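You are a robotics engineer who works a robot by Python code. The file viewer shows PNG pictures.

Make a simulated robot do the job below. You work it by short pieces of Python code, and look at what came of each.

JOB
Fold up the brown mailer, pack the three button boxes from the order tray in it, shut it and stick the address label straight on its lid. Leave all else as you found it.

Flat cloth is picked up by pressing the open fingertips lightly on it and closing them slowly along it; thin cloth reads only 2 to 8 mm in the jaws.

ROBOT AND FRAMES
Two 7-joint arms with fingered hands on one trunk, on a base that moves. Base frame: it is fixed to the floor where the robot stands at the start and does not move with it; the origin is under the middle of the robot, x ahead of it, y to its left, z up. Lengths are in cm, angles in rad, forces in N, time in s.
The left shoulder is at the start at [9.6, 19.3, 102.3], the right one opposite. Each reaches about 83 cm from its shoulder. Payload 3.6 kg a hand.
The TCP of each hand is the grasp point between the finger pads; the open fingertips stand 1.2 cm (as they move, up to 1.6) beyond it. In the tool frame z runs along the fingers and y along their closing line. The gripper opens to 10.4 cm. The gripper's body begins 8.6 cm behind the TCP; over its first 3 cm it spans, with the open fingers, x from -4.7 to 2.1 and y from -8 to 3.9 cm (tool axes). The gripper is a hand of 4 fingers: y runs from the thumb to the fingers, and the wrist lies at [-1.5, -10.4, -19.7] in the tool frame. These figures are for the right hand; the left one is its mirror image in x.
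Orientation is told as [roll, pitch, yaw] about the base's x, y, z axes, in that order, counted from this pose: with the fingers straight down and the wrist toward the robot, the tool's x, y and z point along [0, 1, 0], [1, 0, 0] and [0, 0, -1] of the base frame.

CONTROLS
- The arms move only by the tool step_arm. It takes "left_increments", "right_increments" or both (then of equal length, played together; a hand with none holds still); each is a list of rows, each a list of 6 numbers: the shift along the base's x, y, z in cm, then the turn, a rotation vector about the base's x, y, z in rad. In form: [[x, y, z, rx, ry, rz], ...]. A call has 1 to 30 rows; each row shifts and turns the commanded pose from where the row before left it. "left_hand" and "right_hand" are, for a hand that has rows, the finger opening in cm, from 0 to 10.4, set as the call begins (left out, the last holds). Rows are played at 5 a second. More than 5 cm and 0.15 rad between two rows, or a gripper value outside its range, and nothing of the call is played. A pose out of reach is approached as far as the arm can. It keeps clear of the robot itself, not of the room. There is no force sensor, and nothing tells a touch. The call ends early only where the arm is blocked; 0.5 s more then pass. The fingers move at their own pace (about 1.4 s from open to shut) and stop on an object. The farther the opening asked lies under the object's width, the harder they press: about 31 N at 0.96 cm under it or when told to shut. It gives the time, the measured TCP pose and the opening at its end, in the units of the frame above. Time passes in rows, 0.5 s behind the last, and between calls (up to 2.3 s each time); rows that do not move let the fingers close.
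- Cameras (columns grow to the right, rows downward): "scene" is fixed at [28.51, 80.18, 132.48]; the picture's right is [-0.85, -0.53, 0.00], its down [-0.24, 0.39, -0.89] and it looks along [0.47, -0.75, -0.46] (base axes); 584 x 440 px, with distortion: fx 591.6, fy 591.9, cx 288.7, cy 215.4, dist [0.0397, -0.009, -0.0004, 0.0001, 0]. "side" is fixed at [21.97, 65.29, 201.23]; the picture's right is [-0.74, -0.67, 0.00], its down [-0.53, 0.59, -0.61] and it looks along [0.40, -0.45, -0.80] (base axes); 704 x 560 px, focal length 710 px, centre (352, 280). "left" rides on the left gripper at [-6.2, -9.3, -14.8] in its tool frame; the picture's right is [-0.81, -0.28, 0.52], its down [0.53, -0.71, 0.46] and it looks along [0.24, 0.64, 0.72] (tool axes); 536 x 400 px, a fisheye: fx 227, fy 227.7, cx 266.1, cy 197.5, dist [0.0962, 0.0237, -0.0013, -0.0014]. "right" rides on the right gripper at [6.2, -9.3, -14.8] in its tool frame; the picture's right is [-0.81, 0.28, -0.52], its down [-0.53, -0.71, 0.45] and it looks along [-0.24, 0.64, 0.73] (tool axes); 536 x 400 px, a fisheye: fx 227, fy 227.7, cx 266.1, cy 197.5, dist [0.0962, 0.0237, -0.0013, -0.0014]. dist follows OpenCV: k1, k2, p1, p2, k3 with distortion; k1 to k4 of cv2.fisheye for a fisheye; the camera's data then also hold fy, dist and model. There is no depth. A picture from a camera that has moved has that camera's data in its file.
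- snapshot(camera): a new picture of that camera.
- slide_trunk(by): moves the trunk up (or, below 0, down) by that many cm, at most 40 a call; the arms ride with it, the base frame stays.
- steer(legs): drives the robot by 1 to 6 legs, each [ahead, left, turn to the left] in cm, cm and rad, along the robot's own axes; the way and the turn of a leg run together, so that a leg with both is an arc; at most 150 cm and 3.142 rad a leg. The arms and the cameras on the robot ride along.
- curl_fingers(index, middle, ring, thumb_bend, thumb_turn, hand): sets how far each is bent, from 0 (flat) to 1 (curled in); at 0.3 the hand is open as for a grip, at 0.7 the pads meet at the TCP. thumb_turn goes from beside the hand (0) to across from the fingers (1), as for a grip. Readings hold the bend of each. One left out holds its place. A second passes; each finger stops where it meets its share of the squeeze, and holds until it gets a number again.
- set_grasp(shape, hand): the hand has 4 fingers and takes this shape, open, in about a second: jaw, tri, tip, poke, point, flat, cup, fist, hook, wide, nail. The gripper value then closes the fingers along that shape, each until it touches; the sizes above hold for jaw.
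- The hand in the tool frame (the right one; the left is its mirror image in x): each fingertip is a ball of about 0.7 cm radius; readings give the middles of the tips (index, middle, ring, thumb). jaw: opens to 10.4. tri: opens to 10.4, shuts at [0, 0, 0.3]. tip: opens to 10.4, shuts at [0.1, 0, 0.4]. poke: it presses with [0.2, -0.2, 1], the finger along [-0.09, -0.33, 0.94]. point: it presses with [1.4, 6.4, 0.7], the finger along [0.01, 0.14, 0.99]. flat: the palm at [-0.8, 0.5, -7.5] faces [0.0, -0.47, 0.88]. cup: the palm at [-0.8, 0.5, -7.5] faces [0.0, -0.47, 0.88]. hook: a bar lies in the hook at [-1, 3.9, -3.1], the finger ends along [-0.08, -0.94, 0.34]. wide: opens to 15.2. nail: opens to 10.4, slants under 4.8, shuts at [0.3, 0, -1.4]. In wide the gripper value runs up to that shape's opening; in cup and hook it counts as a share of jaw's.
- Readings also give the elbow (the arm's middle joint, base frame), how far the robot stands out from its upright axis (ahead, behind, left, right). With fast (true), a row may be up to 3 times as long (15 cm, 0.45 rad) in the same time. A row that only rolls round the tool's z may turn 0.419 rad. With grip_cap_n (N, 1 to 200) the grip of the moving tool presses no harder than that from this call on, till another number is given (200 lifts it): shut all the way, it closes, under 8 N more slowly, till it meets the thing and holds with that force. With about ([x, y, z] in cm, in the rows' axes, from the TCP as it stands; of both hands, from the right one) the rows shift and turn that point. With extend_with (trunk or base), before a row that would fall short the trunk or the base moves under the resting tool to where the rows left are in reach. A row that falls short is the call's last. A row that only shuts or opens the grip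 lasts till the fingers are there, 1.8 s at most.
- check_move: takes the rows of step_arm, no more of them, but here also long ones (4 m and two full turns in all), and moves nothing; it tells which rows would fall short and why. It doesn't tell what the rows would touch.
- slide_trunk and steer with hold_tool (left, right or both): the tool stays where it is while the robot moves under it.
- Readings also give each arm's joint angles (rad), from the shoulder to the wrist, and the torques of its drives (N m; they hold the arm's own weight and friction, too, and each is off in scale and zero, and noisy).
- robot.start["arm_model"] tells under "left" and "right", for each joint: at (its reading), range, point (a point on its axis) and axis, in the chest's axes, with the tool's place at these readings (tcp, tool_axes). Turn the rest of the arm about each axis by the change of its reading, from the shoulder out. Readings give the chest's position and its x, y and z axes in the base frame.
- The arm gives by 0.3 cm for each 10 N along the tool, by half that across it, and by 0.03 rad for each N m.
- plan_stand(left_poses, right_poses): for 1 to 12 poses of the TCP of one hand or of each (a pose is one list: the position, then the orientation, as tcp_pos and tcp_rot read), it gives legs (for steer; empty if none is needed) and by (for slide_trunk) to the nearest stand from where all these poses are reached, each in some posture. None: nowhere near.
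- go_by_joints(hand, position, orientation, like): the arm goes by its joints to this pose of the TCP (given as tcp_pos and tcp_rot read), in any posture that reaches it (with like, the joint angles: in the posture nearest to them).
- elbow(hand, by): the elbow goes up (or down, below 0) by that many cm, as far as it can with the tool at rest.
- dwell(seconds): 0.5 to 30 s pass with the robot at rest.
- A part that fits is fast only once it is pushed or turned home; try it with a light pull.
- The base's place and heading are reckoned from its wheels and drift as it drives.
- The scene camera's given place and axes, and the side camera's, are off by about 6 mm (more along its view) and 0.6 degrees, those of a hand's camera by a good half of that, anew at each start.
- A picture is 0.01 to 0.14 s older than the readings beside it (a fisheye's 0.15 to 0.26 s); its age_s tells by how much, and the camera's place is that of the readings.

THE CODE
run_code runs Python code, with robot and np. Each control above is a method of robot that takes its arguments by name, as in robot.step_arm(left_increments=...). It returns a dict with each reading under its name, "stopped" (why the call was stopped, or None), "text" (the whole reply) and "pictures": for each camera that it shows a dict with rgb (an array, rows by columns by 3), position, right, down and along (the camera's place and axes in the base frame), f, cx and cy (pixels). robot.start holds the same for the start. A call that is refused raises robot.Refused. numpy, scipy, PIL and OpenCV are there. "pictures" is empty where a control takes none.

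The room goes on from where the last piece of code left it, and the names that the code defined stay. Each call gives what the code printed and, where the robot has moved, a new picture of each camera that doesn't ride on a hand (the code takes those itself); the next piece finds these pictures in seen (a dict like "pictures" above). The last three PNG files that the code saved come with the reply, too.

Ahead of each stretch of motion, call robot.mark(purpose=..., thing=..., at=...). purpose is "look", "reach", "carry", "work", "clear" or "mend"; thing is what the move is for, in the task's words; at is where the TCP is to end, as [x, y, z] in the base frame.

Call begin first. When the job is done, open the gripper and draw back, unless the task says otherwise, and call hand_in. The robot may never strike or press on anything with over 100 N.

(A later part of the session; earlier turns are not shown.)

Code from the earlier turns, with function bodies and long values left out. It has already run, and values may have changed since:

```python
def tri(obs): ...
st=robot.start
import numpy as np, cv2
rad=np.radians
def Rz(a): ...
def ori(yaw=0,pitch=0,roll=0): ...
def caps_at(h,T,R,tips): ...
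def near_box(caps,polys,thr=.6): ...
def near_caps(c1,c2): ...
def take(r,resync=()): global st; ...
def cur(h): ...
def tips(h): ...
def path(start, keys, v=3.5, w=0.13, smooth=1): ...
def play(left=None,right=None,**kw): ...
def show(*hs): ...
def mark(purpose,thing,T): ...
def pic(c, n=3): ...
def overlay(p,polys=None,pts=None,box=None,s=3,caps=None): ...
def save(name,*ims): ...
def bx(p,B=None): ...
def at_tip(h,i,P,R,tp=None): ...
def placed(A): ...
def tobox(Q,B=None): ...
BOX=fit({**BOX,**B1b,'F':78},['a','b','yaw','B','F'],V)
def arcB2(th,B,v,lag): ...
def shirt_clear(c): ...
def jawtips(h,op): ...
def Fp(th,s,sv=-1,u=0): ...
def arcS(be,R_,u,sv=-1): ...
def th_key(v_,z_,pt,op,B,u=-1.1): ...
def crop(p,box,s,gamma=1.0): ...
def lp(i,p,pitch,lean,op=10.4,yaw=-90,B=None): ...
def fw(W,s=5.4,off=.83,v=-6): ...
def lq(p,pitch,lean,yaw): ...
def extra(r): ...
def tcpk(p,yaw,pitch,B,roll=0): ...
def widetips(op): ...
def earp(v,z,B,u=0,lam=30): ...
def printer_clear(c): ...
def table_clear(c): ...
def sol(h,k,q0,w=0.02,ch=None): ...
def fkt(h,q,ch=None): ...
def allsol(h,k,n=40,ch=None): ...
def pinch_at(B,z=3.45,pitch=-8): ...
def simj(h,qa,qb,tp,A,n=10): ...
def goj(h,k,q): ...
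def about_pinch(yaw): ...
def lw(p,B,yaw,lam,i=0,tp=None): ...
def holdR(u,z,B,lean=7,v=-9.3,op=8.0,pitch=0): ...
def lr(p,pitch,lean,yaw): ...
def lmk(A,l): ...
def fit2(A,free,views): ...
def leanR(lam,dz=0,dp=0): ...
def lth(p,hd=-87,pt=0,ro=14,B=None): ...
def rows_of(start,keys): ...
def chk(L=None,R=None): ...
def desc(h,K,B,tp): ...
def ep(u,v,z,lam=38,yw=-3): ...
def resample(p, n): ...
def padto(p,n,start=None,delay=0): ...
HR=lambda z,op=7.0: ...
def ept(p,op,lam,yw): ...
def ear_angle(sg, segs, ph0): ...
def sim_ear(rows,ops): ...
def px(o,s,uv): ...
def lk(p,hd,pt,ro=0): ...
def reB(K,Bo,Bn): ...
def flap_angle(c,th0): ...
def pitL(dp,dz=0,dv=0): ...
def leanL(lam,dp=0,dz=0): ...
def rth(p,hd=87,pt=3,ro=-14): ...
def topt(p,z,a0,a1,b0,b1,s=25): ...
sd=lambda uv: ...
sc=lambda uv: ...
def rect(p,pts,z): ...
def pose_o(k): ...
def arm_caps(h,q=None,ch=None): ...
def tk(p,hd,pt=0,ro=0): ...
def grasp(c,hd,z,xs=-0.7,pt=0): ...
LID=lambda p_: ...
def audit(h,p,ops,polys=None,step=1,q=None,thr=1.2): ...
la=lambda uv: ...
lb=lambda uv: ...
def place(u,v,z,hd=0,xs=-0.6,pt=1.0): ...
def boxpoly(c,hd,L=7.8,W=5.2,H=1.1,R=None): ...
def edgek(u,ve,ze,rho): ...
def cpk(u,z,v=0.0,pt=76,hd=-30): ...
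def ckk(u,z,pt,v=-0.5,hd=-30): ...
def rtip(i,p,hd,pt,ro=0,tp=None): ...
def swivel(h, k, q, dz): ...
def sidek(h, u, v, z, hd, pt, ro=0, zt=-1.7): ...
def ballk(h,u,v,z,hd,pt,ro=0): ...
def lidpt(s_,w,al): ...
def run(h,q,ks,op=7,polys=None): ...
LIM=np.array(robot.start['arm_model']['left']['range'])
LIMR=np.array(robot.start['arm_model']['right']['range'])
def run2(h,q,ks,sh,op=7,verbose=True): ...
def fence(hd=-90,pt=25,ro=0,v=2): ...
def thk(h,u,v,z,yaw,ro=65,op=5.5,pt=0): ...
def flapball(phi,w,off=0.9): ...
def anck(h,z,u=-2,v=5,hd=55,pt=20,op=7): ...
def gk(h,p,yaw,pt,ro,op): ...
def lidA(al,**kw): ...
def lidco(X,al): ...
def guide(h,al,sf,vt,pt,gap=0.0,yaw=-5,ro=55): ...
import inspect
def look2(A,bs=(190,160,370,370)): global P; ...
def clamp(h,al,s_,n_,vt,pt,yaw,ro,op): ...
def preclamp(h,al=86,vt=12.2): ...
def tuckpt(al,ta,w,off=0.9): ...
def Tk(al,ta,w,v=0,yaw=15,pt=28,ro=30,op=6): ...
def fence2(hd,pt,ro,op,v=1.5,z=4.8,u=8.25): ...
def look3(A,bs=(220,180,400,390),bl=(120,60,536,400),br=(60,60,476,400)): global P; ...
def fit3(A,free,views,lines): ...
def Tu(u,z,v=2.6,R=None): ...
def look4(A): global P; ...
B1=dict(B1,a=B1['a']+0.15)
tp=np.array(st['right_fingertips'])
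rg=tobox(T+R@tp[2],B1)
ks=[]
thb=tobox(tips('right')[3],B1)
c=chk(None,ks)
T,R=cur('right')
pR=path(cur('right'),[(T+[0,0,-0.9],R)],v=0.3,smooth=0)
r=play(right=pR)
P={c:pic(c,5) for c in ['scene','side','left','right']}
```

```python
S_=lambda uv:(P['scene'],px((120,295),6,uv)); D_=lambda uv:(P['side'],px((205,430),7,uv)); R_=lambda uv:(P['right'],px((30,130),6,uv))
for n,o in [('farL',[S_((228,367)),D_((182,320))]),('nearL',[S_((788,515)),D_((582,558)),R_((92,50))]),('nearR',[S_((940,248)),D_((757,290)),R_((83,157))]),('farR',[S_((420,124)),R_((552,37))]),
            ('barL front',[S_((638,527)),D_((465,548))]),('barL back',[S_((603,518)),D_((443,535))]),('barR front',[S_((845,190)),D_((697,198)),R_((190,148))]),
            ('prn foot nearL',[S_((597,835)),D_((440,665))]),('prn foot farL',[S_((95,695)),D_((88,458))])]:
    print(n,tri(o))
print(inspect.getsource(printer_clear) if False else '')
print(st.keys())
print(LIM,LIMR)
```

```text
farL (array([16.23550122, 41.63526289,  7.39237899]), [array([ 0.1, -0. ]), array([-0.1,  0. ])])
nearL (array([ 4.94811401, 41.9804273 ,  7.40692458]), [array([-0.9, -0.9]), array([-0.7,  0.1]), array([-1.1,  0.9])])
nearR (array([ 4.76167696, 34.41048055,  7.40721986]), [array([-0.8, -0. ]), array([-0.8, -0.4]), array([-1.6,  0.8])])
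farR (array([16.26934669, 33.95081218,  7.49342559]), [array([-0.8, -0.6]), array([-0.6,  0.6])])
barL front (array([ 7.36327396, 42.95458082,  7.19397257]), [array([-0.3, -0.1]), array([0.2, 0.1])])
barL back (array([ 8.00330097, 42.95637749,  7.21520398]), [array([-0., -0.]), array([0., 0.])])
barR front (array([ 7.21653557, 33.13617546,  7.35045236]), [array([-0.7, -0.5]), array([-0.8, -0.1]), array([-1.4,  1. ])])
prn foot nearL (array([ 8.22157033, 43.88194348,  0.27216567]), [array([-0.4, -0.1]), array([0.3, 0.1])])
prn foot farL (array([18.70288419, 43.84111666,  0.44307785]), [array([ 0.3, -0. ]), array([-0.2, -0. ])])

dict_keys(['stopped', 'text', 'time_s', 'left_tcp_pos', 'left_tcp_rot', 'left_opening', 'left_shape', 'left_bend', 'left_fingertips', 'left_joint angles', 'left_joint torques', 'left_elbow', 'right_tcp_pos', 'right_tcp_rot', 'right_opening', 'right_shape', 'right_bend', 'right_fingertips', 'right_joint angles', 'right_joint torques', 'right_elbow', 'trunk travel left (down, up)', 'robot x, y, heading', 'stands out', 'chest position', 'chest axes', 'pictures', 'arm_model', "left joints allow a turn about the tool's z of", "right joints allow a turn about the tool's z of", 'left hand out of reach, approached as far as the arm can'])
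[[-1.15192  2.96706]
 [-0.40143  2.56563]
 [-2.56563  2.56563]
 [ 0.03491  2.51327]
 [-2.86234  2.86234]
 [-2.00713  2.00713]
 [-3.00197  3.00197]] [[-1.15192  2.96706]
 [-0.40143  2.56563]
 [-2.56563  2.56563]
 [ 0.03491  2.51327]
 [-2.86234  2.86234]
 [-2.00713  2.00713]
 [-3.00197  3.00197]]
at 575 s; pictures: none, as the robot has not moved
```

```python
LABC=np.array([[4.86,34.40,7.42],[5.0,41.98,7.42],[16.3,41.62,7.42],[16.2,33.98,7.42]])
V=[(P['side'],(245,240),4.85,[(('F',2),(1246-840,515)),(('base',3),(1248-840,603)),(('oL',2),(903-840,417)),(('oR',2),(1119-840,12))]),
   (P['right'],(170,190),3,[(('F',2),(24,135))]),(P['left'],(400,40),5,[(('F',2),(597,553))])]
A2=fit3(dict(BOX,a=23.5,b=1.9,lid=92,tuck=90),['a','b','yaw'],V,[(P['right'],(170,190),3,('F',1,2),[(130,240),(500,510),(680,625)]),(P['left'],(400,40),5,('F',1,2),[(100,350),(350,445)])])
BOX.update({k:A2[k] for k in ['a','b','yaw','lid','tuck']}); pl=placed(BOX); B1=dict(B1,a=A2['a'],b=A2['b'],yaw=A2['yaw']); Rb=Rz(rad(B1['yaw']))
def labseq(hd,pp,pq):
    G=np.array([5.85,38.2,7.5]); R0=ori(-2+hd,pp,0)
    Rq=ori(B1['yaw']+hd,pq,0); Q=bx([-4.3,-1.5,6.8+10.3*np.sin(rad(90-pq))],B1)
    return [tk((24,16,17),-60,28),tk((12,28,19),-30,45),(G+[-5,0,5],ori(-2+hd,pp-8,0)),(G+[-3,0,0.5],R0),(G,R0),(G+[-0.5,-1,5],R0),(np.array([10,20,15.]),ori(hd,pq,0)),(Q+[0,0,3],Rq),(Q,Rq)]
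q0=np.array(st['left_joint angles'])
for sh in ([0,0,0],[-8,0,0],[-8,-6,0]):
  for hd in (0,-25):
    print(sh,hd); run2('left',q0,[cur('left')]+labseq(hd,72,70),sh,3)
```

```text
{'a': 23.76, 'b': 1.71, 'yaw': 8.84} res [0.08 0.13 0.2  0.09 0.14 0.06 0.2  0.13 0.19 0.08 0.06]
[0, 0, 0] 0
   [31.4  7.6  4. ] elb [ 9. 37. 32.] [ 2.19  0.34 -2.21  1.08  0.07  0.69  1.55] m0.36/3 err 0.0 10.2 bulge
   [24. 16. 17.] elb [-2. 52. 41.] [ 2.67  0.88 -2.34  1.97  0.09  0.12  1.63] m0.22/3 err 0.0 15.9 flange
   [12. 28. 19.] elb [-24.  61.  32.] [ 1.89  1.76 -1.67  2.48 -1.07 -0.17  2.45] m0.03/4 err 2.3 9.7 thumb2
   [ 0.8 38.2 12.5] elb [-26.  60.  31.] [ 1.61  1.74 -2.54  2.48 -1.81 -1.53  2.35] m0.03/4 err 1.1 4.5 thumb2
   [ 2.8 38.2  8. ] elb [-17.  60.  26.] [ 1.52  1.4  -2.5   2.31 -1.72 -1.84  2.26] m0.06/3 err 0.0 1.9 thumb2
   [ 5.8 38.2  7.5] elb [-16.  60.  25.] [ 1.57  1.37 -2.46  2.28 -1.63 -1.79  2.29] m0.11/3 err 0.0 1.1 thumb2
   [ 5.4 37.2 12.5] elb [-20.  61.  28.] [ 1.63  1.54 -2.44  2.47 -1.67 -1.64  2.23] m0.05/4 err 0.0 2.0 thumb2
   [10. 20. 15.] elb [-26.  45.   5.] [ 0.31  0.6  -0.86  2.48 -1.61 -1.01  1.44] m0.03/4 err 0.9 12.7 thumb2
   [19.7 -0.4 13.3] elb [-19.  20.   2.] [ 0.59 -0.24 -0.94  1.76 -1.79 -1.01  1.28] m0.17/2 err 0.0 21.1 upper
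   [19.7 -0.4 10.3] elb [-19.  21.   1.] [ 0.6  -0.2  -0.95  1.68 -1.83 -1.05  1.39] m0.20/2 err 0.0 20.7 upper
[0, 0, 0] -25
   [31.4  7.6  4. ] elb [ 9. 37. 32.] [ 2.19  0.34 -2.21  1.08  0.07  0.69  1.55] m0.36/3 err 0.0 10.2 bulge
   [24. 16. 17.] elb [-2. 52. 41.] [ 2.67  0.88 -2.34  1.97  0.09  0.12  1.63] m0.22/3 err 0.0 15.9 flange
   [12. 28. 19.] elb [-24.  61.  32.] [ 1.89  1.76 -1.67  2.48 -1.07 -0.17  2.45] m0.03/4 err 2.3 9.7 thumb2
   [ 0.8 38.2 12.5] elb [-10.  58.  38.] [-0.31  2.07 -0.83  2.36 -1.86 -1.83  2.64] m0.16/4 err 0.0 4.4 thumb2
   [ 2.8 38.2  8. ] elb [-19.  61.  31.] [-0.32  1.68 -0.56  2.12 -1.98 -1.59  2.74] m0.26/7 err 0.0 1.8 middle2
   [ 5.8 38.2  7.5] elb [-20.  61.  29.] [-0.27  1.61 -0.47  2.08 -1.97 -1.46  2.81] m0.19/7 err 0.0 1.0 thumb2
   [ 5.4 37.2 12.5] elb [-15.  60.  35.] [-0.21  1.87 -0.64  2.26 -1.85 -1.64  2.71] m0.25/4 err 0.0 2.0 thumb2
   [10. 20. 15.] elb [-28.  53.  11.] [ 0.13  0.88 -0.44  2.48 -1.72 -0.52  2.11] m0.03/4 err 0.9 8.2 flange
   [19.7 -0.4 13.3] elb [-21.  25.   0.] [ 0.5  -0.06 -0.76  2.01 -1.4  -0.44  1.14] m0.34/2 err 0.0 17.9 bulge
   [19.7 -0.4 10.3] elb [-21.  27.   0.] [ 0.51 -0.01 -0.79  1.94 -1.59 -0.47  1.39] m0.39/2 err 0.0 17.5 bulge
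[-8, 0, 0] 0
   [31.4  7.6  4. ] elb [ 1. 27. 25.] [ 1.97 -0.01 -2.22  0.19  0.1   1.12  1.59] m0.16/4 err 0.9 9.2 bulge
   [24. 16. 17.] elb [ 1. 32. 32.] [ 2.06  0.09  0.09  0.06 -2.13  1.54  1.82] m0.03/4 err 6.3 15.9 flange
   [12. 28. 19.] elb [-3. 45. 27.] [ 1.86  0.46  0.61  0.06 -2.11  1.83  1.59] m0.03/4 err 15.5 9.7 thumb2
   [ 0.8 38.2 12.5] elb [-49.  33.   7.] [-0.19  0.08  0.49  2.48 -1.22  0.27  1.68] m0.03/4 err 0.4 4.5 thumb2
   [ 2.8 38.2  8. ] elb [-44.  25.   4.] [ 0.01 -0.19  0.55  2.25 -1.01  0.6   1.28] m0.21/2 err 0.0 1.9 thumb2
   [ 5.8 38.2  7.5] elb [-41.  26.   2.] [ 0.09 -0.15  0.51  2.18 -1.06  0.55  1.29] m0.26/2 err 0.0 1.1 thumb2
   [ 5.4 37.2 12.5] elb [-43.  30.   3.] [ 0.02 -0.02  0.42  2.37 -1.18  0.34  1.49] m0.15/4 err 0.0 2.0 thumb2
   [10. 20. 15.] elb [-40.  18.   4.] [ 0.1  -0.37 -0.15  2.39 -2.35  0.18  1.98] m0.03/2 err 0.0 12.7 thumb2
   [19.7 -0.4 13.3] elb [-23.  16.   4.] [ 0.7  -0.37 -0.7   1.55 -1.87 -0.82  1.4 ] m0.03/2 err 0.0 26.6 bulge
   [19.7 -0.4 10.3] elb [-23.  17.   3.] [ 0.71 -0.33 -0.72  1.47 -1.91 -0.87  1.51] m0.07/2 err 0.0 26.2 bulge
[-8, 0, 0] -25
   [31.4  7.6  4. ] elb [ 1. 27. 25.] [ 1.97 -0.01 -2.22  0.19  0.1   1.12  1.59] m0.16/4 err 0.9 9.2 bulge
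   [24. 16. 17.] elb [ 1. 32. 32.] [ 2.06  0.09  0.09  0.06 -2.13  1.54  1.82] m0.03/4 err 6.3 15.9 flange
   [12. 28. 19.] elb [-3. 45. 27.] [ 1.86  0.46  0.61  0.06 -2.11  1.83  1.59] m0.03/4 err 15.5 9.7 thumb2
   [ 0.8 38.2 12.5] elb [-31.  60.  35.] [ 0.98  1.8  -1.49  2.28  1.28  1.13 -0.25] m0.23/4 err 0.0 4.4 thumb2
   [ 2.8 38.2  8. ] elb [-28.  61.  28.] [ 0.96  1.55 -1.52  2.04  1.21  1.29 -0.25] m0.48/4 err 0.0 1.8 middle2
   [ 5.8 38.2  7.5] elb [-27.  60.  27.] [ 1.01  1.49 -1.48  1.97  1.23  1.22 -0.22] m0.55/4 err 0.0 1.0 thumb2
   [ 5.4 37.2 12.5] elb [-29.  61.  30.] [ 1.04  1.61 -1.45  2.15  1.29  1.16 -0.26] m0.37/4 err 0.0 2.0 thumb2
   [10. 20. 15.] elb [-20.  57.  19.] [ 1.18  1.14 -1.37  2.36  1.87  0.94 -1.09] m0.15/4 err 0.0 8.2 flange
   [19.7 -0.4 13.3] elb [-8. 35. 10.] [ 1.32  0.28 -1.38  1.79  2.09  1.11 -1.53] m0.68/2 err 0.0 6.5 elbow
   [19.7 -0.4 10.3] elb [-9. 35.  9.] [ 1.29  0.27 -1.41  1.72  2.01  1.11 -1.44] m0.68/2 err 0.0 7.1 elbow
[-8, -6, 0] 0
   [31.4  7.6  4. ] elb [ 1. 24. 25.] [ 1.96  0.1  -2.08  0.19 -0.03  1.21  1.55] m0.16/4 err 0.8 9.6 bulge
   [24. 16. 17.] elb [ 1. 30. 32.] [ 2.05  0.21  0.12  0.06 -2.13  1.61  1.75] m0.03/4 err 6.0 15.9 flange
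   [12. 28. 19.] elb [-5. 42. 27.] [ 1.85  0.59  0.63  0.06 -2.11  1.87  1.58] m0.03/4 err 14.1 9.7 thumb2
   [ 0.8 38.2 12.5] elb [-50.  43.  18.] [-0.51  0.64  0.53  2.4   1.17  0.35 -0.41] m0.12/4 err 0.0 4.5 thumb2
   [ 2.8 38.2  8. ] elb [-46.  45.  15.] [-0.34  0.72  0.24  2.14  0.96  0.66 -0.3 ] m0.37/4 err 0.0 1.9 thumb2
   [ 5.8 38.2  7.5] elb [-43.  45.  13.] [-0.2   0.73  0.19  2.08  0.98  0.6  -0.32] m0.43/4 err 0.0 1.1 thumb2
   [ 5.4 37.2 12.5] elb [-45.  43.  13.] [-0.25  0.66  0.33  2.27  1.09  0.43 -0.42] m0.25/4 err 0.0 2.0 thumb2
   [10. 20. 15.] elb [-39.  17.   2.] [ 0.15 -0.22  0.03  2.43  0.74 -0.23 -0.88] m0.08/4 err 0.0 12.7 thumb2
   [19.7 -0.4 13.3] elb [-27.  11.   3.] [ 0.56 -0.37 -0.53  1.74 -1.91 -0.58  1.38] m0.03/2 err 0.0 29.6 bulge
   [19.7 -0.4 10.3] elb [-27.  13.   2.] [ 0.58 -0.31 -0.56  1.66 -1.96 -0.65  1.51] m0.09/2 err 0.0 28.9 bulge
[-8, -6, 0] -25
   [31.4  7.6  4. ] elb [ 1. 24. 25.] [ 1.96  0.1  -2.08  0.19 -0.03  1.21  1.55] m0.16/4 err 0.8 9.6 bulge
   [24. 16. 17.] elb [ 1. 30. 32.] [ 2.05  0.21  0.12  0.06 -2.13  1.61  1.75] m0.03/4 err 6.0 15.9 flange
   [12. 28. 19.] elb [-5. 42. 27.] [ 1.85  0.59  0.63  0.06 -2.11  1.87  1.58] m0.03/4 err 14.1 9.7 thumb2
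   [ 0.8 38.2 12.5] elb [-33.  54.  36.] [ 1.13  1.85 -1.62  2.11  1.16  1.17 -0.  ] m0.40/4 err 0.0 4.4 thumb2
   [ 2.8 38.2  8. ] elb [-29.  55.  30.] [ 1.11  1.6  -1.66  1.88  1.16  1.37 -0.05] m0.63/4 err 0.0 1.8 middle2
   [ 5.8 38.2  7.5] elb [-28.  55.  28.] [ 1.15  1.54 -1.63  1.81  1.18  1.31 -0.02] m0.70/4 err 0.0 1.0 thumb2
   [ 5.4 37.2 12.5] elb [-30.  55.  32.] [ 1.18  1.68 -1.58  1.99  1.2   1.22 -0.03] m0.52/4 err 0.0 2.0 thumb2
   [10. 20. 15.] elb [-23.  53.  24.] [ 1.28  1.34 -1.49  2.33  1.73  0.95 -0.8 ] m0.18/4 err 0.0 8.2 flange
   [19.7 -0.4 13.3] elb [-8. 35. 12.] [ 1.39  0.48 -1.45  1.92  2.13  1.15 -1.43] m0.59/4 err 0.0 7.2 elbow
   [19.7 -0.4 10.3] elb [-9. 35. 11.] [ 1.35  0.47 -1.48  1.85  2.05  1.14 -1.35] m0.67/4 err 0.0 7.5 elbow
at 575 s; pictures: none, as the robot has not moved
```

```python
def seqtest(sh,hd,pp,pq,mid,verbose=True):
    sh=np.array(sh,float)
    G=np.array([5.85,38.2,7.6]); R0=ori(-2+hd,pp,0); Rq=ori(B1['yaw']+hd,pq,0); Q=bx([-4.3,-1.5,6.8+10.3*np.sin(rad(90-pq))],B1)
    T,R=cur('left')
    pre=[cur('left'),(T+[1,3,5],R),mid]
    q=run2('left',np.array(st['left_joint angles']),pre,[0,0,0],5,verbose)
    ks=[(mid[0]+sh,mid[1]),(np.array([4,33,13.]),ori(hd-10,pp-12,0)),(G+[-3.3,-1,0.3],R0),(G,R0),(G+[0,-0.5,5],R0),(np.array([15,20,16.]),ori(hd+3,pq+2,0)),(Q+[0,0,3],Rq),(Q,Rq)]
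    q=run2('left',q,ks,sh,3.5,verbose)
    return ks,q
for sh,hd,mid in [([-11,-5,0],-25,tk((27,30,17),-62,42)),([-11,-5,0],-32,tk((27,30,17),-62,42)),([-12,0,0],-28,tk((27,28,17),-62,42))]:
    print(sh,hd); ks,q=seqtest(sh,hd,77,70,mid)
    for k in (ks[3],ks[-1]):
        c=caps_at('left',k[0],k[1],jawtips('left',0.1)); print(table_clear(c),near_box(c,pl,2.5),printer_clear(c))
    print(table_clear([(n,a+sh,b+sh,r_) for n,a,b,r_ in arm_caps('left',q)]),[(n,np.round(a+sh).tolist(),np.round(b+sh).tolist(),r_) for n,a,b,r_ in arm_caps('left',q)])
print([(n,np.round(a,1).tolist(),np.round(b,1).tolist(),r_) for n,a,b,r_ in caps_at('left',np.zeros(3),np.eye(3),jawtips('left',0.1))])
```

```text
[-11, -5, 0] -25
   [31.4  7.6  4. ] elb [ 9. 37. 32.] [ 2.19  0.34 -2.21  1.08  0.07  0.69  1.55] m0.36/3 err 0.0 10.2 bulge
   [32.4 10.6  9. ] elb [ 8. 39. 35.] [ 2.29  0.39 -2.24  1.09  0.06  0.78  1.61] m0.33/3 err 0.0 14.1 bulge
   [27. 30. 17.] elb [-8. 57. 33.] [ 2.36  1.2  -2.09  1.63  0.15  0.66  1.31] m0.47/3 err 0.0 8.4 thumb2
   [16. 25. 17.] elb [-19.  52.  33.] [ 2.36  1.2  -2.09  1.63  0.15  0.66  1.31] m0.47/3 err 0.0 8.9 thumb2
   [ 4. 33. 13.] elb [-34.  56.  30.] [ 2.06  1.7  -2.24  2.07  1.04  0.85  0.11] m0.33/3 err 0.0 2.7 thumb2
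   [ 2.6 37.2  7.9] elb [-28.  55.  28.] [ 1.84  1.45 -2.41  1.83  1.25  1.47 -0.12] m0.16/3 err 0.0 2.1 middle2
   [ 5.8 38.2  7.6] elb [-25.  55.  27.] [ 1.85  1.38 -2.39  1.72  1.31  1.46 -0.06] m0.18/3 err 0.0 1.3 thumb2
   [ 5.8 37.7 12.6] elb [-30.  56.  29.] [ 1.97  1.54 -2.32  1.88  1.24  1.26 -0.03] m0.25/3 err 0.0 1.9 thumb2
   [15. 20. 16.] elb [-16.  51.  28.] [ 2.01  1.09 -2.15  2.13  1.95  1.16 -0.74] m0.39/4 err 0.0 5.6 wrist
   [19.7 -0.4 13.3] elb [-5. 34. 20.] [ 1.77  0.4  -1.85  1.8   2.31  1.36 -1.17] m0.55/5 err 0.0 9.9 elbow
   [19.7 -0.4 10.3] elb [-5. 33. 19.] [ 1.72  0.38 -1.88  1.73  2.26  1.37 -1.11] m0.61/5 err 0.0 9.0 elbow
4.6 {} (-0.1, 'thumb2')
2.1 {('thumb2', 'F'): 2.4, ('thumb2', 'lid'): 2.2} (20.7, 'wrist')
4.4 [('upper', [-33.0, 24.0, 31.0], [-5.0, 33.0, 19.0], 6.0), ('elbow', [-5.0, 33.0, 19.0], [-5.0, 33.0, 19.0], 6.2), ('fore', [-5.0, 33.0, 19.0], [-4.0, 22.0, 14.0], 4.5), ('bulge', [-3.0, 19.0, 12.0], [-2.0, 14.0, 10.0], 6.0)]
[-11, -5, 0] -32
   [31.4  7.6  4. ] elb [ 9. 37. 32.] [ 2.19  0.34 -2.21  1.08  0.07  0.69  1.55] m0.36/3 err 0.0 10.2 bulge
   [32.4 10.6  9. ] elb [ 8. 39. 35.] [ 2.29  0.39 -2.24  1.09  0.06  0.78  1.61] m0.33/3 err 0.0 14.1 bulge
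   [27. 30. 17.] elb [-8. 57. 33.] [ 2.36  1.2  -2.09  1.63  0.15  0.66  1.31] m0.47/3 err 0.0 8.4 thumb2
   [16. 25. 17.] elb [-19.  52.  33.] [ 2.36  1.2  -2.09  1.63  0.15  0.66  1.31] m0.47/3 err 0.0 8.9 thumb2
   [ 4. 33. 13.] elb [-33.  56.  30.] [ 2.05  1.66 -2.2   1.98  0.86  0.9   0.32] m0.37/3 err 0.0 2.7 thumb2
   [ 2.6 37.2  7.9] elb [-27.  55.  28.] [ 1.82  1.44 -2.36  1.74  1.14  1.47  0.03] m0.21/3 err 0.0 2.1 middle2
   [ 5.8 38.2  7.6] elb [-25.  55.  27.] [ 1.83  1.36 -2.34  1.62  1.19  1.47  0.09] m0.23/3 err 0.0 1.2 thumb2
   [ 5.8 37.7 12.6] elb [-29.  55.  29.] [ 1.95  1.52 -2.27  1.79  1.11  1.28  0.14] m0.29/3 err 0.0 1.9 thumb2
   [15. 20. 16.] elb [-18.  52.  28.] [ 2.    1.14 -2.12  2.06  1.79  1.02 -0.56] m0.45/4 err 0.0 3.8 wrist
   [19.7 -0.4 13.3] elb [-6. 36. 21.] [ 1.78  0.47 -1.86  1.81  2.24  1.22 -1.07] m0.62/5 err 0.0 10.2 fore
   [19.7 -0.4 10.3] elb [-6. 35. 19.] [ 1.73  0.44 -1.89  1.73  2.18  1.23 -1.01] m0.68/3 err 0.0 9.3 fore
3.7 {} (-0.1, 'thumb2')
2.1 {('thumb2', 'F'): 2.4, ('thumb2', 'lid'): 2.2} (18.0, 'wrist')
4.4 [('upper', [-33.0, 24.0, 31.0], [-6.0, 35.0, 19.0], 6.0), ('elbow', [-6.0, 35.0, 19.0], [-6.0, 35.0, 19.0], 6.2), ('fore', [-6.0, 35.0, 19.0], [-3.0, 24.0, 14.0], 4.5), ('bulge', [-3.0, 21.0, 13.0], [-1.0, 16.0, 10.0], 6.0)]
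[-12, 0, 0] -28
   [31.4  7.6  4. ] elb [ 9. 37. 32.] [ 2.19  0.34 -2.21  1.08  0.07  0.69  1.55] m0.36/3 err 0.0 10.2 bulge
   [32.4 10.6  9. ] elb [ 8. 39. 35.] [ 2.29  0.39 -2.24  1.09  0.06  0.78  1.61] m0.33/3 err 0.0 14.1 bulge
   [27. 28. 17.] elb [-7. 57. 33.] [ 2.34  1.18 -2.07  1.68  0.16  0.6   1.31] m0.50/3 err 0.0 8.7 thumb2
   [15. 28. 17.] elb [-19.  57.  33.] [ 2.34  1.18 -2.07  1.68  0.16  0.6   1.31] m0.50/3 err 0.0 7.4 thumb2
   [ 4. 33. 13.] elb [-32.  61.  30.] [ 1.85  1.58 -2.05  2.13  1.17  0.83 -0.05] m0.38/4 err 0.0 2.7 thumb2
   [ 2.6 37.2  7.9] elb [-27.  60.  26.] [ 1.63  1.39 -2.16  1.89  1.25  1.38 -0.2 ] m0.41/3 err 0.0 2.1 middle2
   [ 5.8 38.2  7.6] elb [-26.  59.  26.] [ 1.66  1.34 -2.13  1.79  1.28  1.36 -0.13] m0.43/3 err 0.0 1.2 thumb2
   [ 5.8 37.7 12.6] elb [-29.  60.  28.] [ 1.75  1.47 -2.08  1.95  1.27  1.21 -0.13] m0.48/3 err 0.0 1.9 thumb2
   [15. 20. 16.] elb [-15.  54.  25.] [ 1.83  1.   -1.92  2.09  1.98  1.07 -0.83] m0.42/4 err 0.0 4.8 wrist
   [19.7 -0.4 13.3] elb [-6. 35. 19.] [ 1.74  0.28 -1.79  1.67  2.31  1.28 -1.17] m0.55/5 err 0.0 9.3 elbow
   [19.7 -0.4 10.3] elb [-6. 35. 18.] [ 1.69  0.26 -1.82  1.59  2.25  1.28 -1.11] m0.61/5 err 0.0 8.6 elbow
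4.2 {} (-0.1, 'thumb2')
2.1 {('thumb2', 'F'): 2.4, ('thumb2', 'lid'): 2.2} (19.6, 'wrist')
4.1 [('upper', [-34.0, 29.0, 31.0], [-6.0, 35.0, 18.0], 6.0), ('elbow', [-6.0, 35.0, 18.0], [-6.0, 35.0, 18.0], 6.2), ('fore', [-6.0, 35.0, 18.0], [-4.0, 23.0, 13.0], 4.5), ('bulge', [-3.0, 20.0, 12.0], [-2.0, 15.0, 10.0], 6.0)]
[('index1', [-0.7, 3.1, -7.5], [-0.6, 2.4, -3.3], 0.8), ('index2', [-0.6, 2.4, -3.3], [-0.6, 0.8, 0.4], 0.72), ('middle1', [1.2, 3.7, -7.3], [1.1, 3.6, -2.8], 0.8), ('middle2', [1.1, 3.6, -2.8], [1.1, 0.8, 0.4], 0.72), ('ring1', [3.1, 3.1, -7.5], [2.9, 3.4, -3.2], 0.8), ('ring2', [2.9, 3.4, -3.2], [2.8, 0.8, 0.0], 0.72), ('thumb1', [-0.2, -2.8, -8.8], [-0.1, -2.2, -6.1], 1.45), ('thumb2', [-0.1, -2.0, -5.0], [0.0, -0.8, 0.2], 0.8), ('palm', [-0.6, 2.2, -8.6], [-0.6, -2.0, -10.9], 1.7), ('palm', [1.2, 2.2, -8.6], [1.2, -2.0, -10.9], 1.7), ('palm', [3.0, 2.2, -8.6], [3.0, -2.0, -10.9], 1.7), ('heel', [0.2, -2.0, -11.0], [0.2, -4.6, -11.7], 2.3), ('heel', [2.4, -2.0, -11.0], [2.4, -4.6, -11.7], 2.3), ('flange', [1.5, -6.3, -14.2], [1.5, -7.1, -15.3], 3.9), ('wrist', [2.5, -10.4, -19.7], [0.5, -10.4, -19.7], 5.2), ('cam', [-6.2, -9.6, -15.2], [-6.6, -10.4, -16.2], 1.9), ('camarm', [-1.5, -7.5, -15.5], [-6.4, -9.8, -15.6], 0.8)]
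at 575 s; pictures: none, as the robot has not moved
```

```python
TL,RL=cur('left'); TR,RR=cur('right')
pL=path(cur('left'),[(TL+[1.5,3,5],RL),tk((27,28,17),-62,42)],v=3.2)
pR=path(cur('right'),[(TR+[0,0,1.8],RR,0.7),tk((24,-4,15),42,22,22)],v=2.5)
print(len(pL),len(pR)); n=max(len(pL),len(pR)); pL=padto(pL,n); pR=padto(pR,n)
qL=np.array(st['left_joint angles']); qR=np.array(st['right_joint angles'])
for kl,kr in zip(pL,pR):
    qL=sol('left',kl,qL)[0]; qR=sol('right',kr,qR)[0]
    cl=caps_at('left',*kl,jawtips('left',4))+arm_caps('left',qL); cr=caps_at('right',*kr,np.array(st['right_fingertips']))+arm_caps('right',qR)
    print(np.round(kl[0],1),np.round(kr[0],1),near_box(cl,pl,0.5),near_box(cr,pl,0.3),near_caps(cl,cr),printer_clear(cl),shirt_clear(cr))
c=chk(pL,pR); print(c)
```

```text
11 9
[31.6  8.   4.6] [19.9  5.8  7.7] {('index2', 'B'): 0.4, ('index2', 'lid'): 0.5} {('ring2', 'lid'): -0.0} (4.2, 'index1', 'ring1') (10.7, 'bulge') (np.float64(7.3), 'bulge')
[32.2  9.1  6.5] [19.9  5.8  8.3] {} {} (4.9, 'index1', 'ring1') (12.1, 'bulge') (np.float64(7.7), 'bulge')
[32.5 10.9  8.7] [20.1  5.3  9. ] {} {} (5.8, 'index2', 'middle1') (13.5, 'bulge') (np.float64(8.0), 'bulge')
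[32.1 13.1 10.2] [20.7  3.9 10.1] {} {} (7.0, 'index2', 'middle1') (13.1, 'cam') (np.float64(8.4), 'bulge')
[31.2 15.6 11.3] [21.5  1.9 11.3] {} {} (9.7, 'index2', 'index2') (12.2, 'cam') (np.float64(9.0), 'bulge')
[30.4 18.1 12.4] [22.3 -0.1 12.6] {} {} (12.7, 'index2', 'index2') (11.9, 'cam') (np.float64(9.7), 'bulge')
[29.5 20.6 13.6] [23.2 -2.  13.8] {} {} (16.4, 'index2', 'index2') (12.1, 'cam') (np.float64(10.3), 'fore')
[28.7 23.  14.7] [23.8 -3.5 14.7] {} {} (20.0, 'index2', 'index2') (11.1, 'thumb2') (np.float64(10.6), 'elbow')
[27.8 25.5 15.9] [24. -4. 15.] {} {} (23.0, 'index2', 'index2') (9.9, 'thumb2') (np.float64(10.6), 'elbow')
[27.2 27.4 16.7] [24. -4. 15.] {} {} (24.9, 'index2', 'index2') (9.3, 'thumb2') (np.float64(10.6), 'elbow')
[27. 28. 17.] [24. -4. 15.] {} {} (25.5, 'index2', 'index2') (9.2, 'thumb2') (np.float64(10.6), 'elbow')
['every row is in reach']
at 575 s; pictures: scene, side
```

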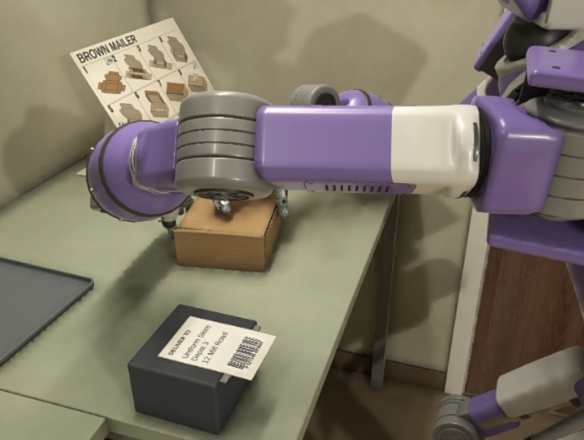

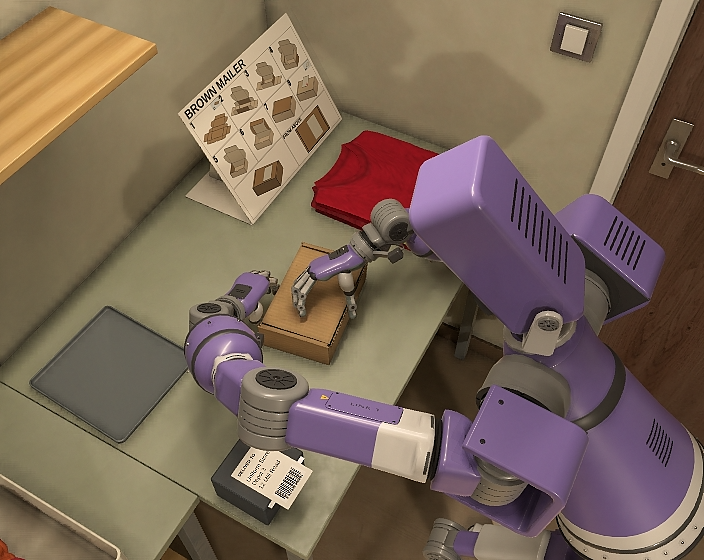

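```python
pR=path(cur('right'),[(TR+[0,0,2.8],RR,0.9),tk((24,-4,15.5),42,22,22)],v=2.5)
n=max(len(pL),len(pR)); pL=padto(pL,n); pR=padto(pR,n)
mark('clear','shut mailer',pL[-1][0])
r=play(left=pL,right=pR,left_hand=3.5); show('left','right')
P={c:pic(c) for c in ['scene','side','left','right']}
q=placed(dict(BOX,lid=90.5))
save('a.png',crop(P['side'],(240,220,390,380),5),overlay(P['side'],q,None,(240,220,390,380),5))
save('b.png',crop(P['left'],(150,100,536,400),2,0.8),crop(P['right'],(60,100,446,400),2,0.8))
```

```text
left tcp [27.2  28.28 16.89] ypr [-62.   41.9   0. ] err [ 0.2   0.28 -0.11] [ 0.1  0.1 -0. ] open 3.55 wide [0.56, 0.57, 0.57, 0.56, 1.0]
   tips [[27.67, 26.2, 18.3], [29.15, 26.95, 18.26], [30.43, 27.8, 18.44], [26.36, 29.66, 14.99]] tool [[-0.56, 2.47, 0.33], [1.1, 2.47, 0.38], [2.63, 2.48, 0.14], [-0.09, -2.47, 0.34]]
   q [2.344, 1.176, -2.075, 1.674, 0.161, 0.602, 1.311] tq [10.8, -1.61, 6.76, 0.26, 0.4, 0.44, 0.09] elbow [-8. 57. 33.]
right tcp [23.97 -4.03 15.45] ypr [42.  22.  22.1] err [-0.03 -0.03 -0.05] [0. 0. 0.] open 8.45 fingers [0.47, 0.47, 0.47, 0.34, 1.0]
   tips [[26.13, -1.16, 16.77], [27.3, -2.18, 16.11], [28.63, -3.27, 15.93], [19.93, -8.14, 12.94]] tool [[0.6, 3.76, 0.35], [-1.08, 3.69, 0.4], [-2.76, 3.86, 0.01], [-0.39, -6.28, 0.03]]
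   q [1.164, 0.752, -0.276, 1.813, 1.571, -1.208, -0.173] tq [12.25, 3.63, 3.69, 3.66, 0.38, 1.0, 0.03] elbow [ -6. -30.  14.]
at 578 s; pictures: scene, side, a.png, b.png
```

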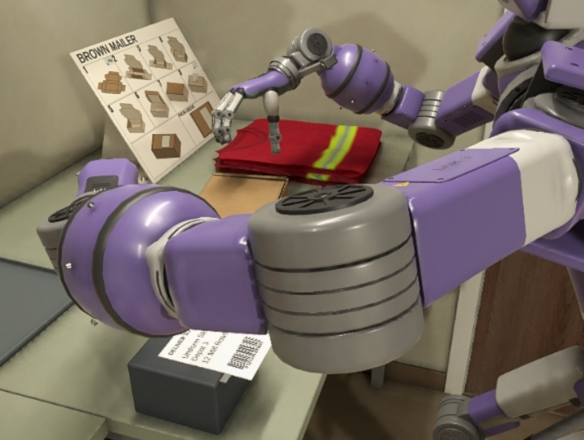

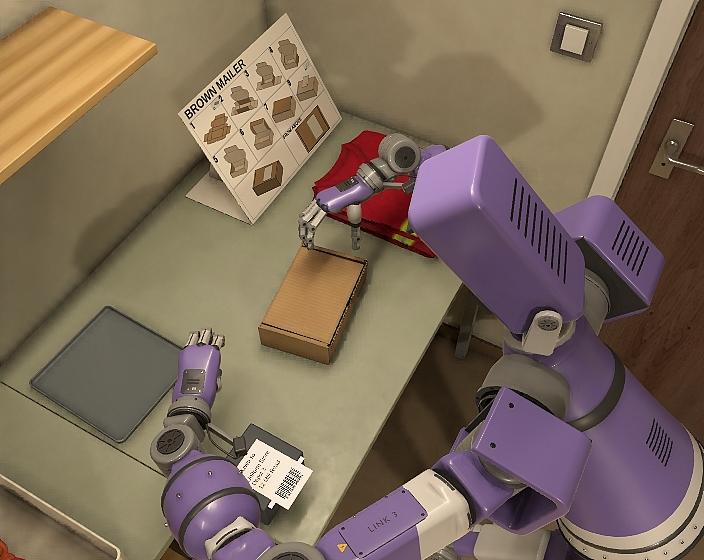

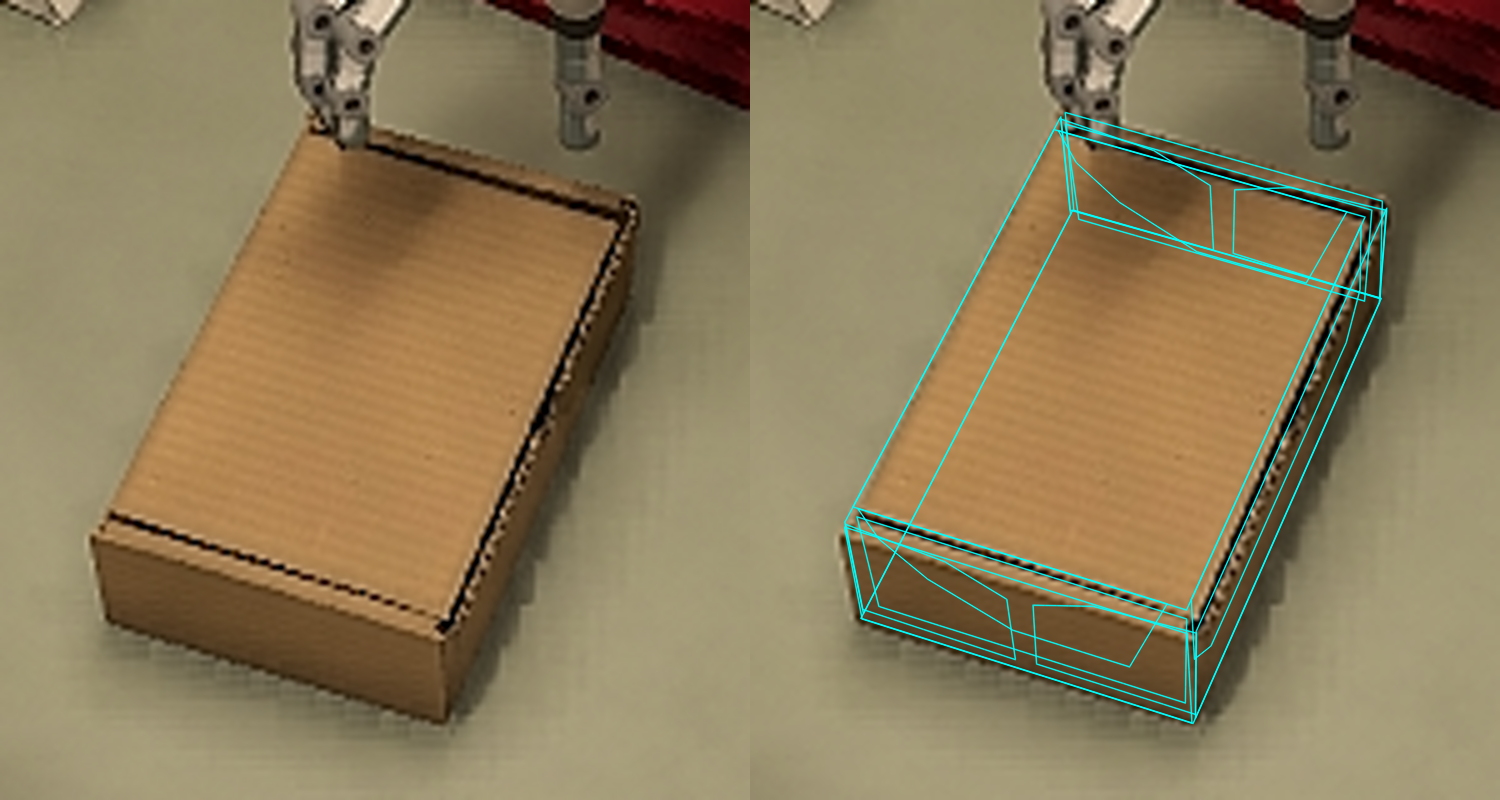

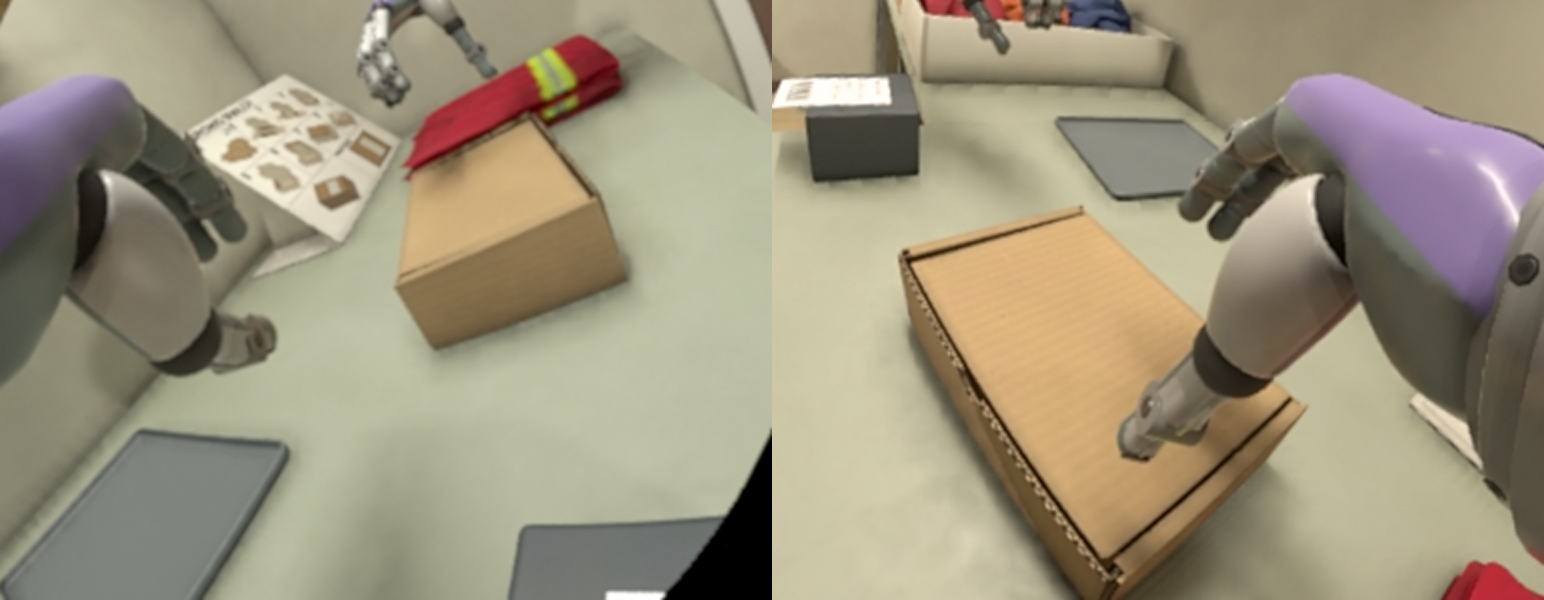

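```python
print(st['robot x, y, heading'],st['stands out'])
mark('reach','address label',cur('left')[0]+[-12,0,0])
r=robot.steer(legs=[[-12,0,0]]); take(r,('left','right')); print(r['stopped'],st['robot x, y, heading']); show('left','right')
P={c:pic(c) for c in ['scene','side','left','right']}
q=dict(placed(dict(BOX,lid=92))); q={k:q[k] for k in ['base','F','lid','oL','oR']}; q['lab']=LABC
save('a.png',overlay(P['left'],q,None,(150,100,536,400),3))
save('b.png',overlay(P['right'],q,None,(40,60,446,400),3))
save('c.png',overlay(P['side'],q,[t for h in ('left','right') for t in tips(h)],(160,200,440,560),3))
```

```text
[29.98, 3.39, 0.222] [61.3, 27.4, 54.0, 47.6]
None [18.33, 0.12, 0.216]
left tcp [15.23 28.17 17.08] ypr [-62.   41.8   0.1] err [0. 0. 0.] [0. 0. 0.] open 3.55 wide [0.56, 0.57, 0.57, 0.56, 1.0]
   tips [[15.71, 26.09, 18.48], [17.19, 26.84, 18.45], [18.47, 27.69, 18.63], [14.4, 29.55, 15.18]] tool [[-0.56, 2.47, 0.33], [1.1, 2.47, 0.38], [2.63, 2.48, 0.14], [-0.09, -2.47, 0.34]]
   q [2.346, 1.176, -2.075, 1.674, 0.159, 0.6, 1.314] tq [11.1, -0.71, 6.67, 0.78, 0.48, 0.42, -0.02] elbow [-19.  57.  33.]
right tcp [11.92 -3.99 15.49] ypr [41.8 21.9 22.1] err [0. 0. 0.] [0. 0. 0.] open 8.45 fingers [0.47, 0.47, 0.47, 0.34, 1.0]
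   tips [[14.08, -1.12, 16.81], [15.25, -2.15, 16.15], [16.58, -3.24, 15.96], [7.86, -8.09, 12.98]] tool [[0.6, 3.76, 0.35], [-1.08, 3.69, 0.4], [-2.76, 3.86, 0.01], [-0.39, -6.28, 0.03]]
   q [1.162, 0.754, -0.274, 1.815, 1.571, -1.208, -0.171] tq [11.7, 3.64, 3.58, 3.79, 0.35, 0.9, -0.02] elbow [-18. -30.  14.]
at 580 s; pictures: scene, side, a.png, b.png, c.png
```

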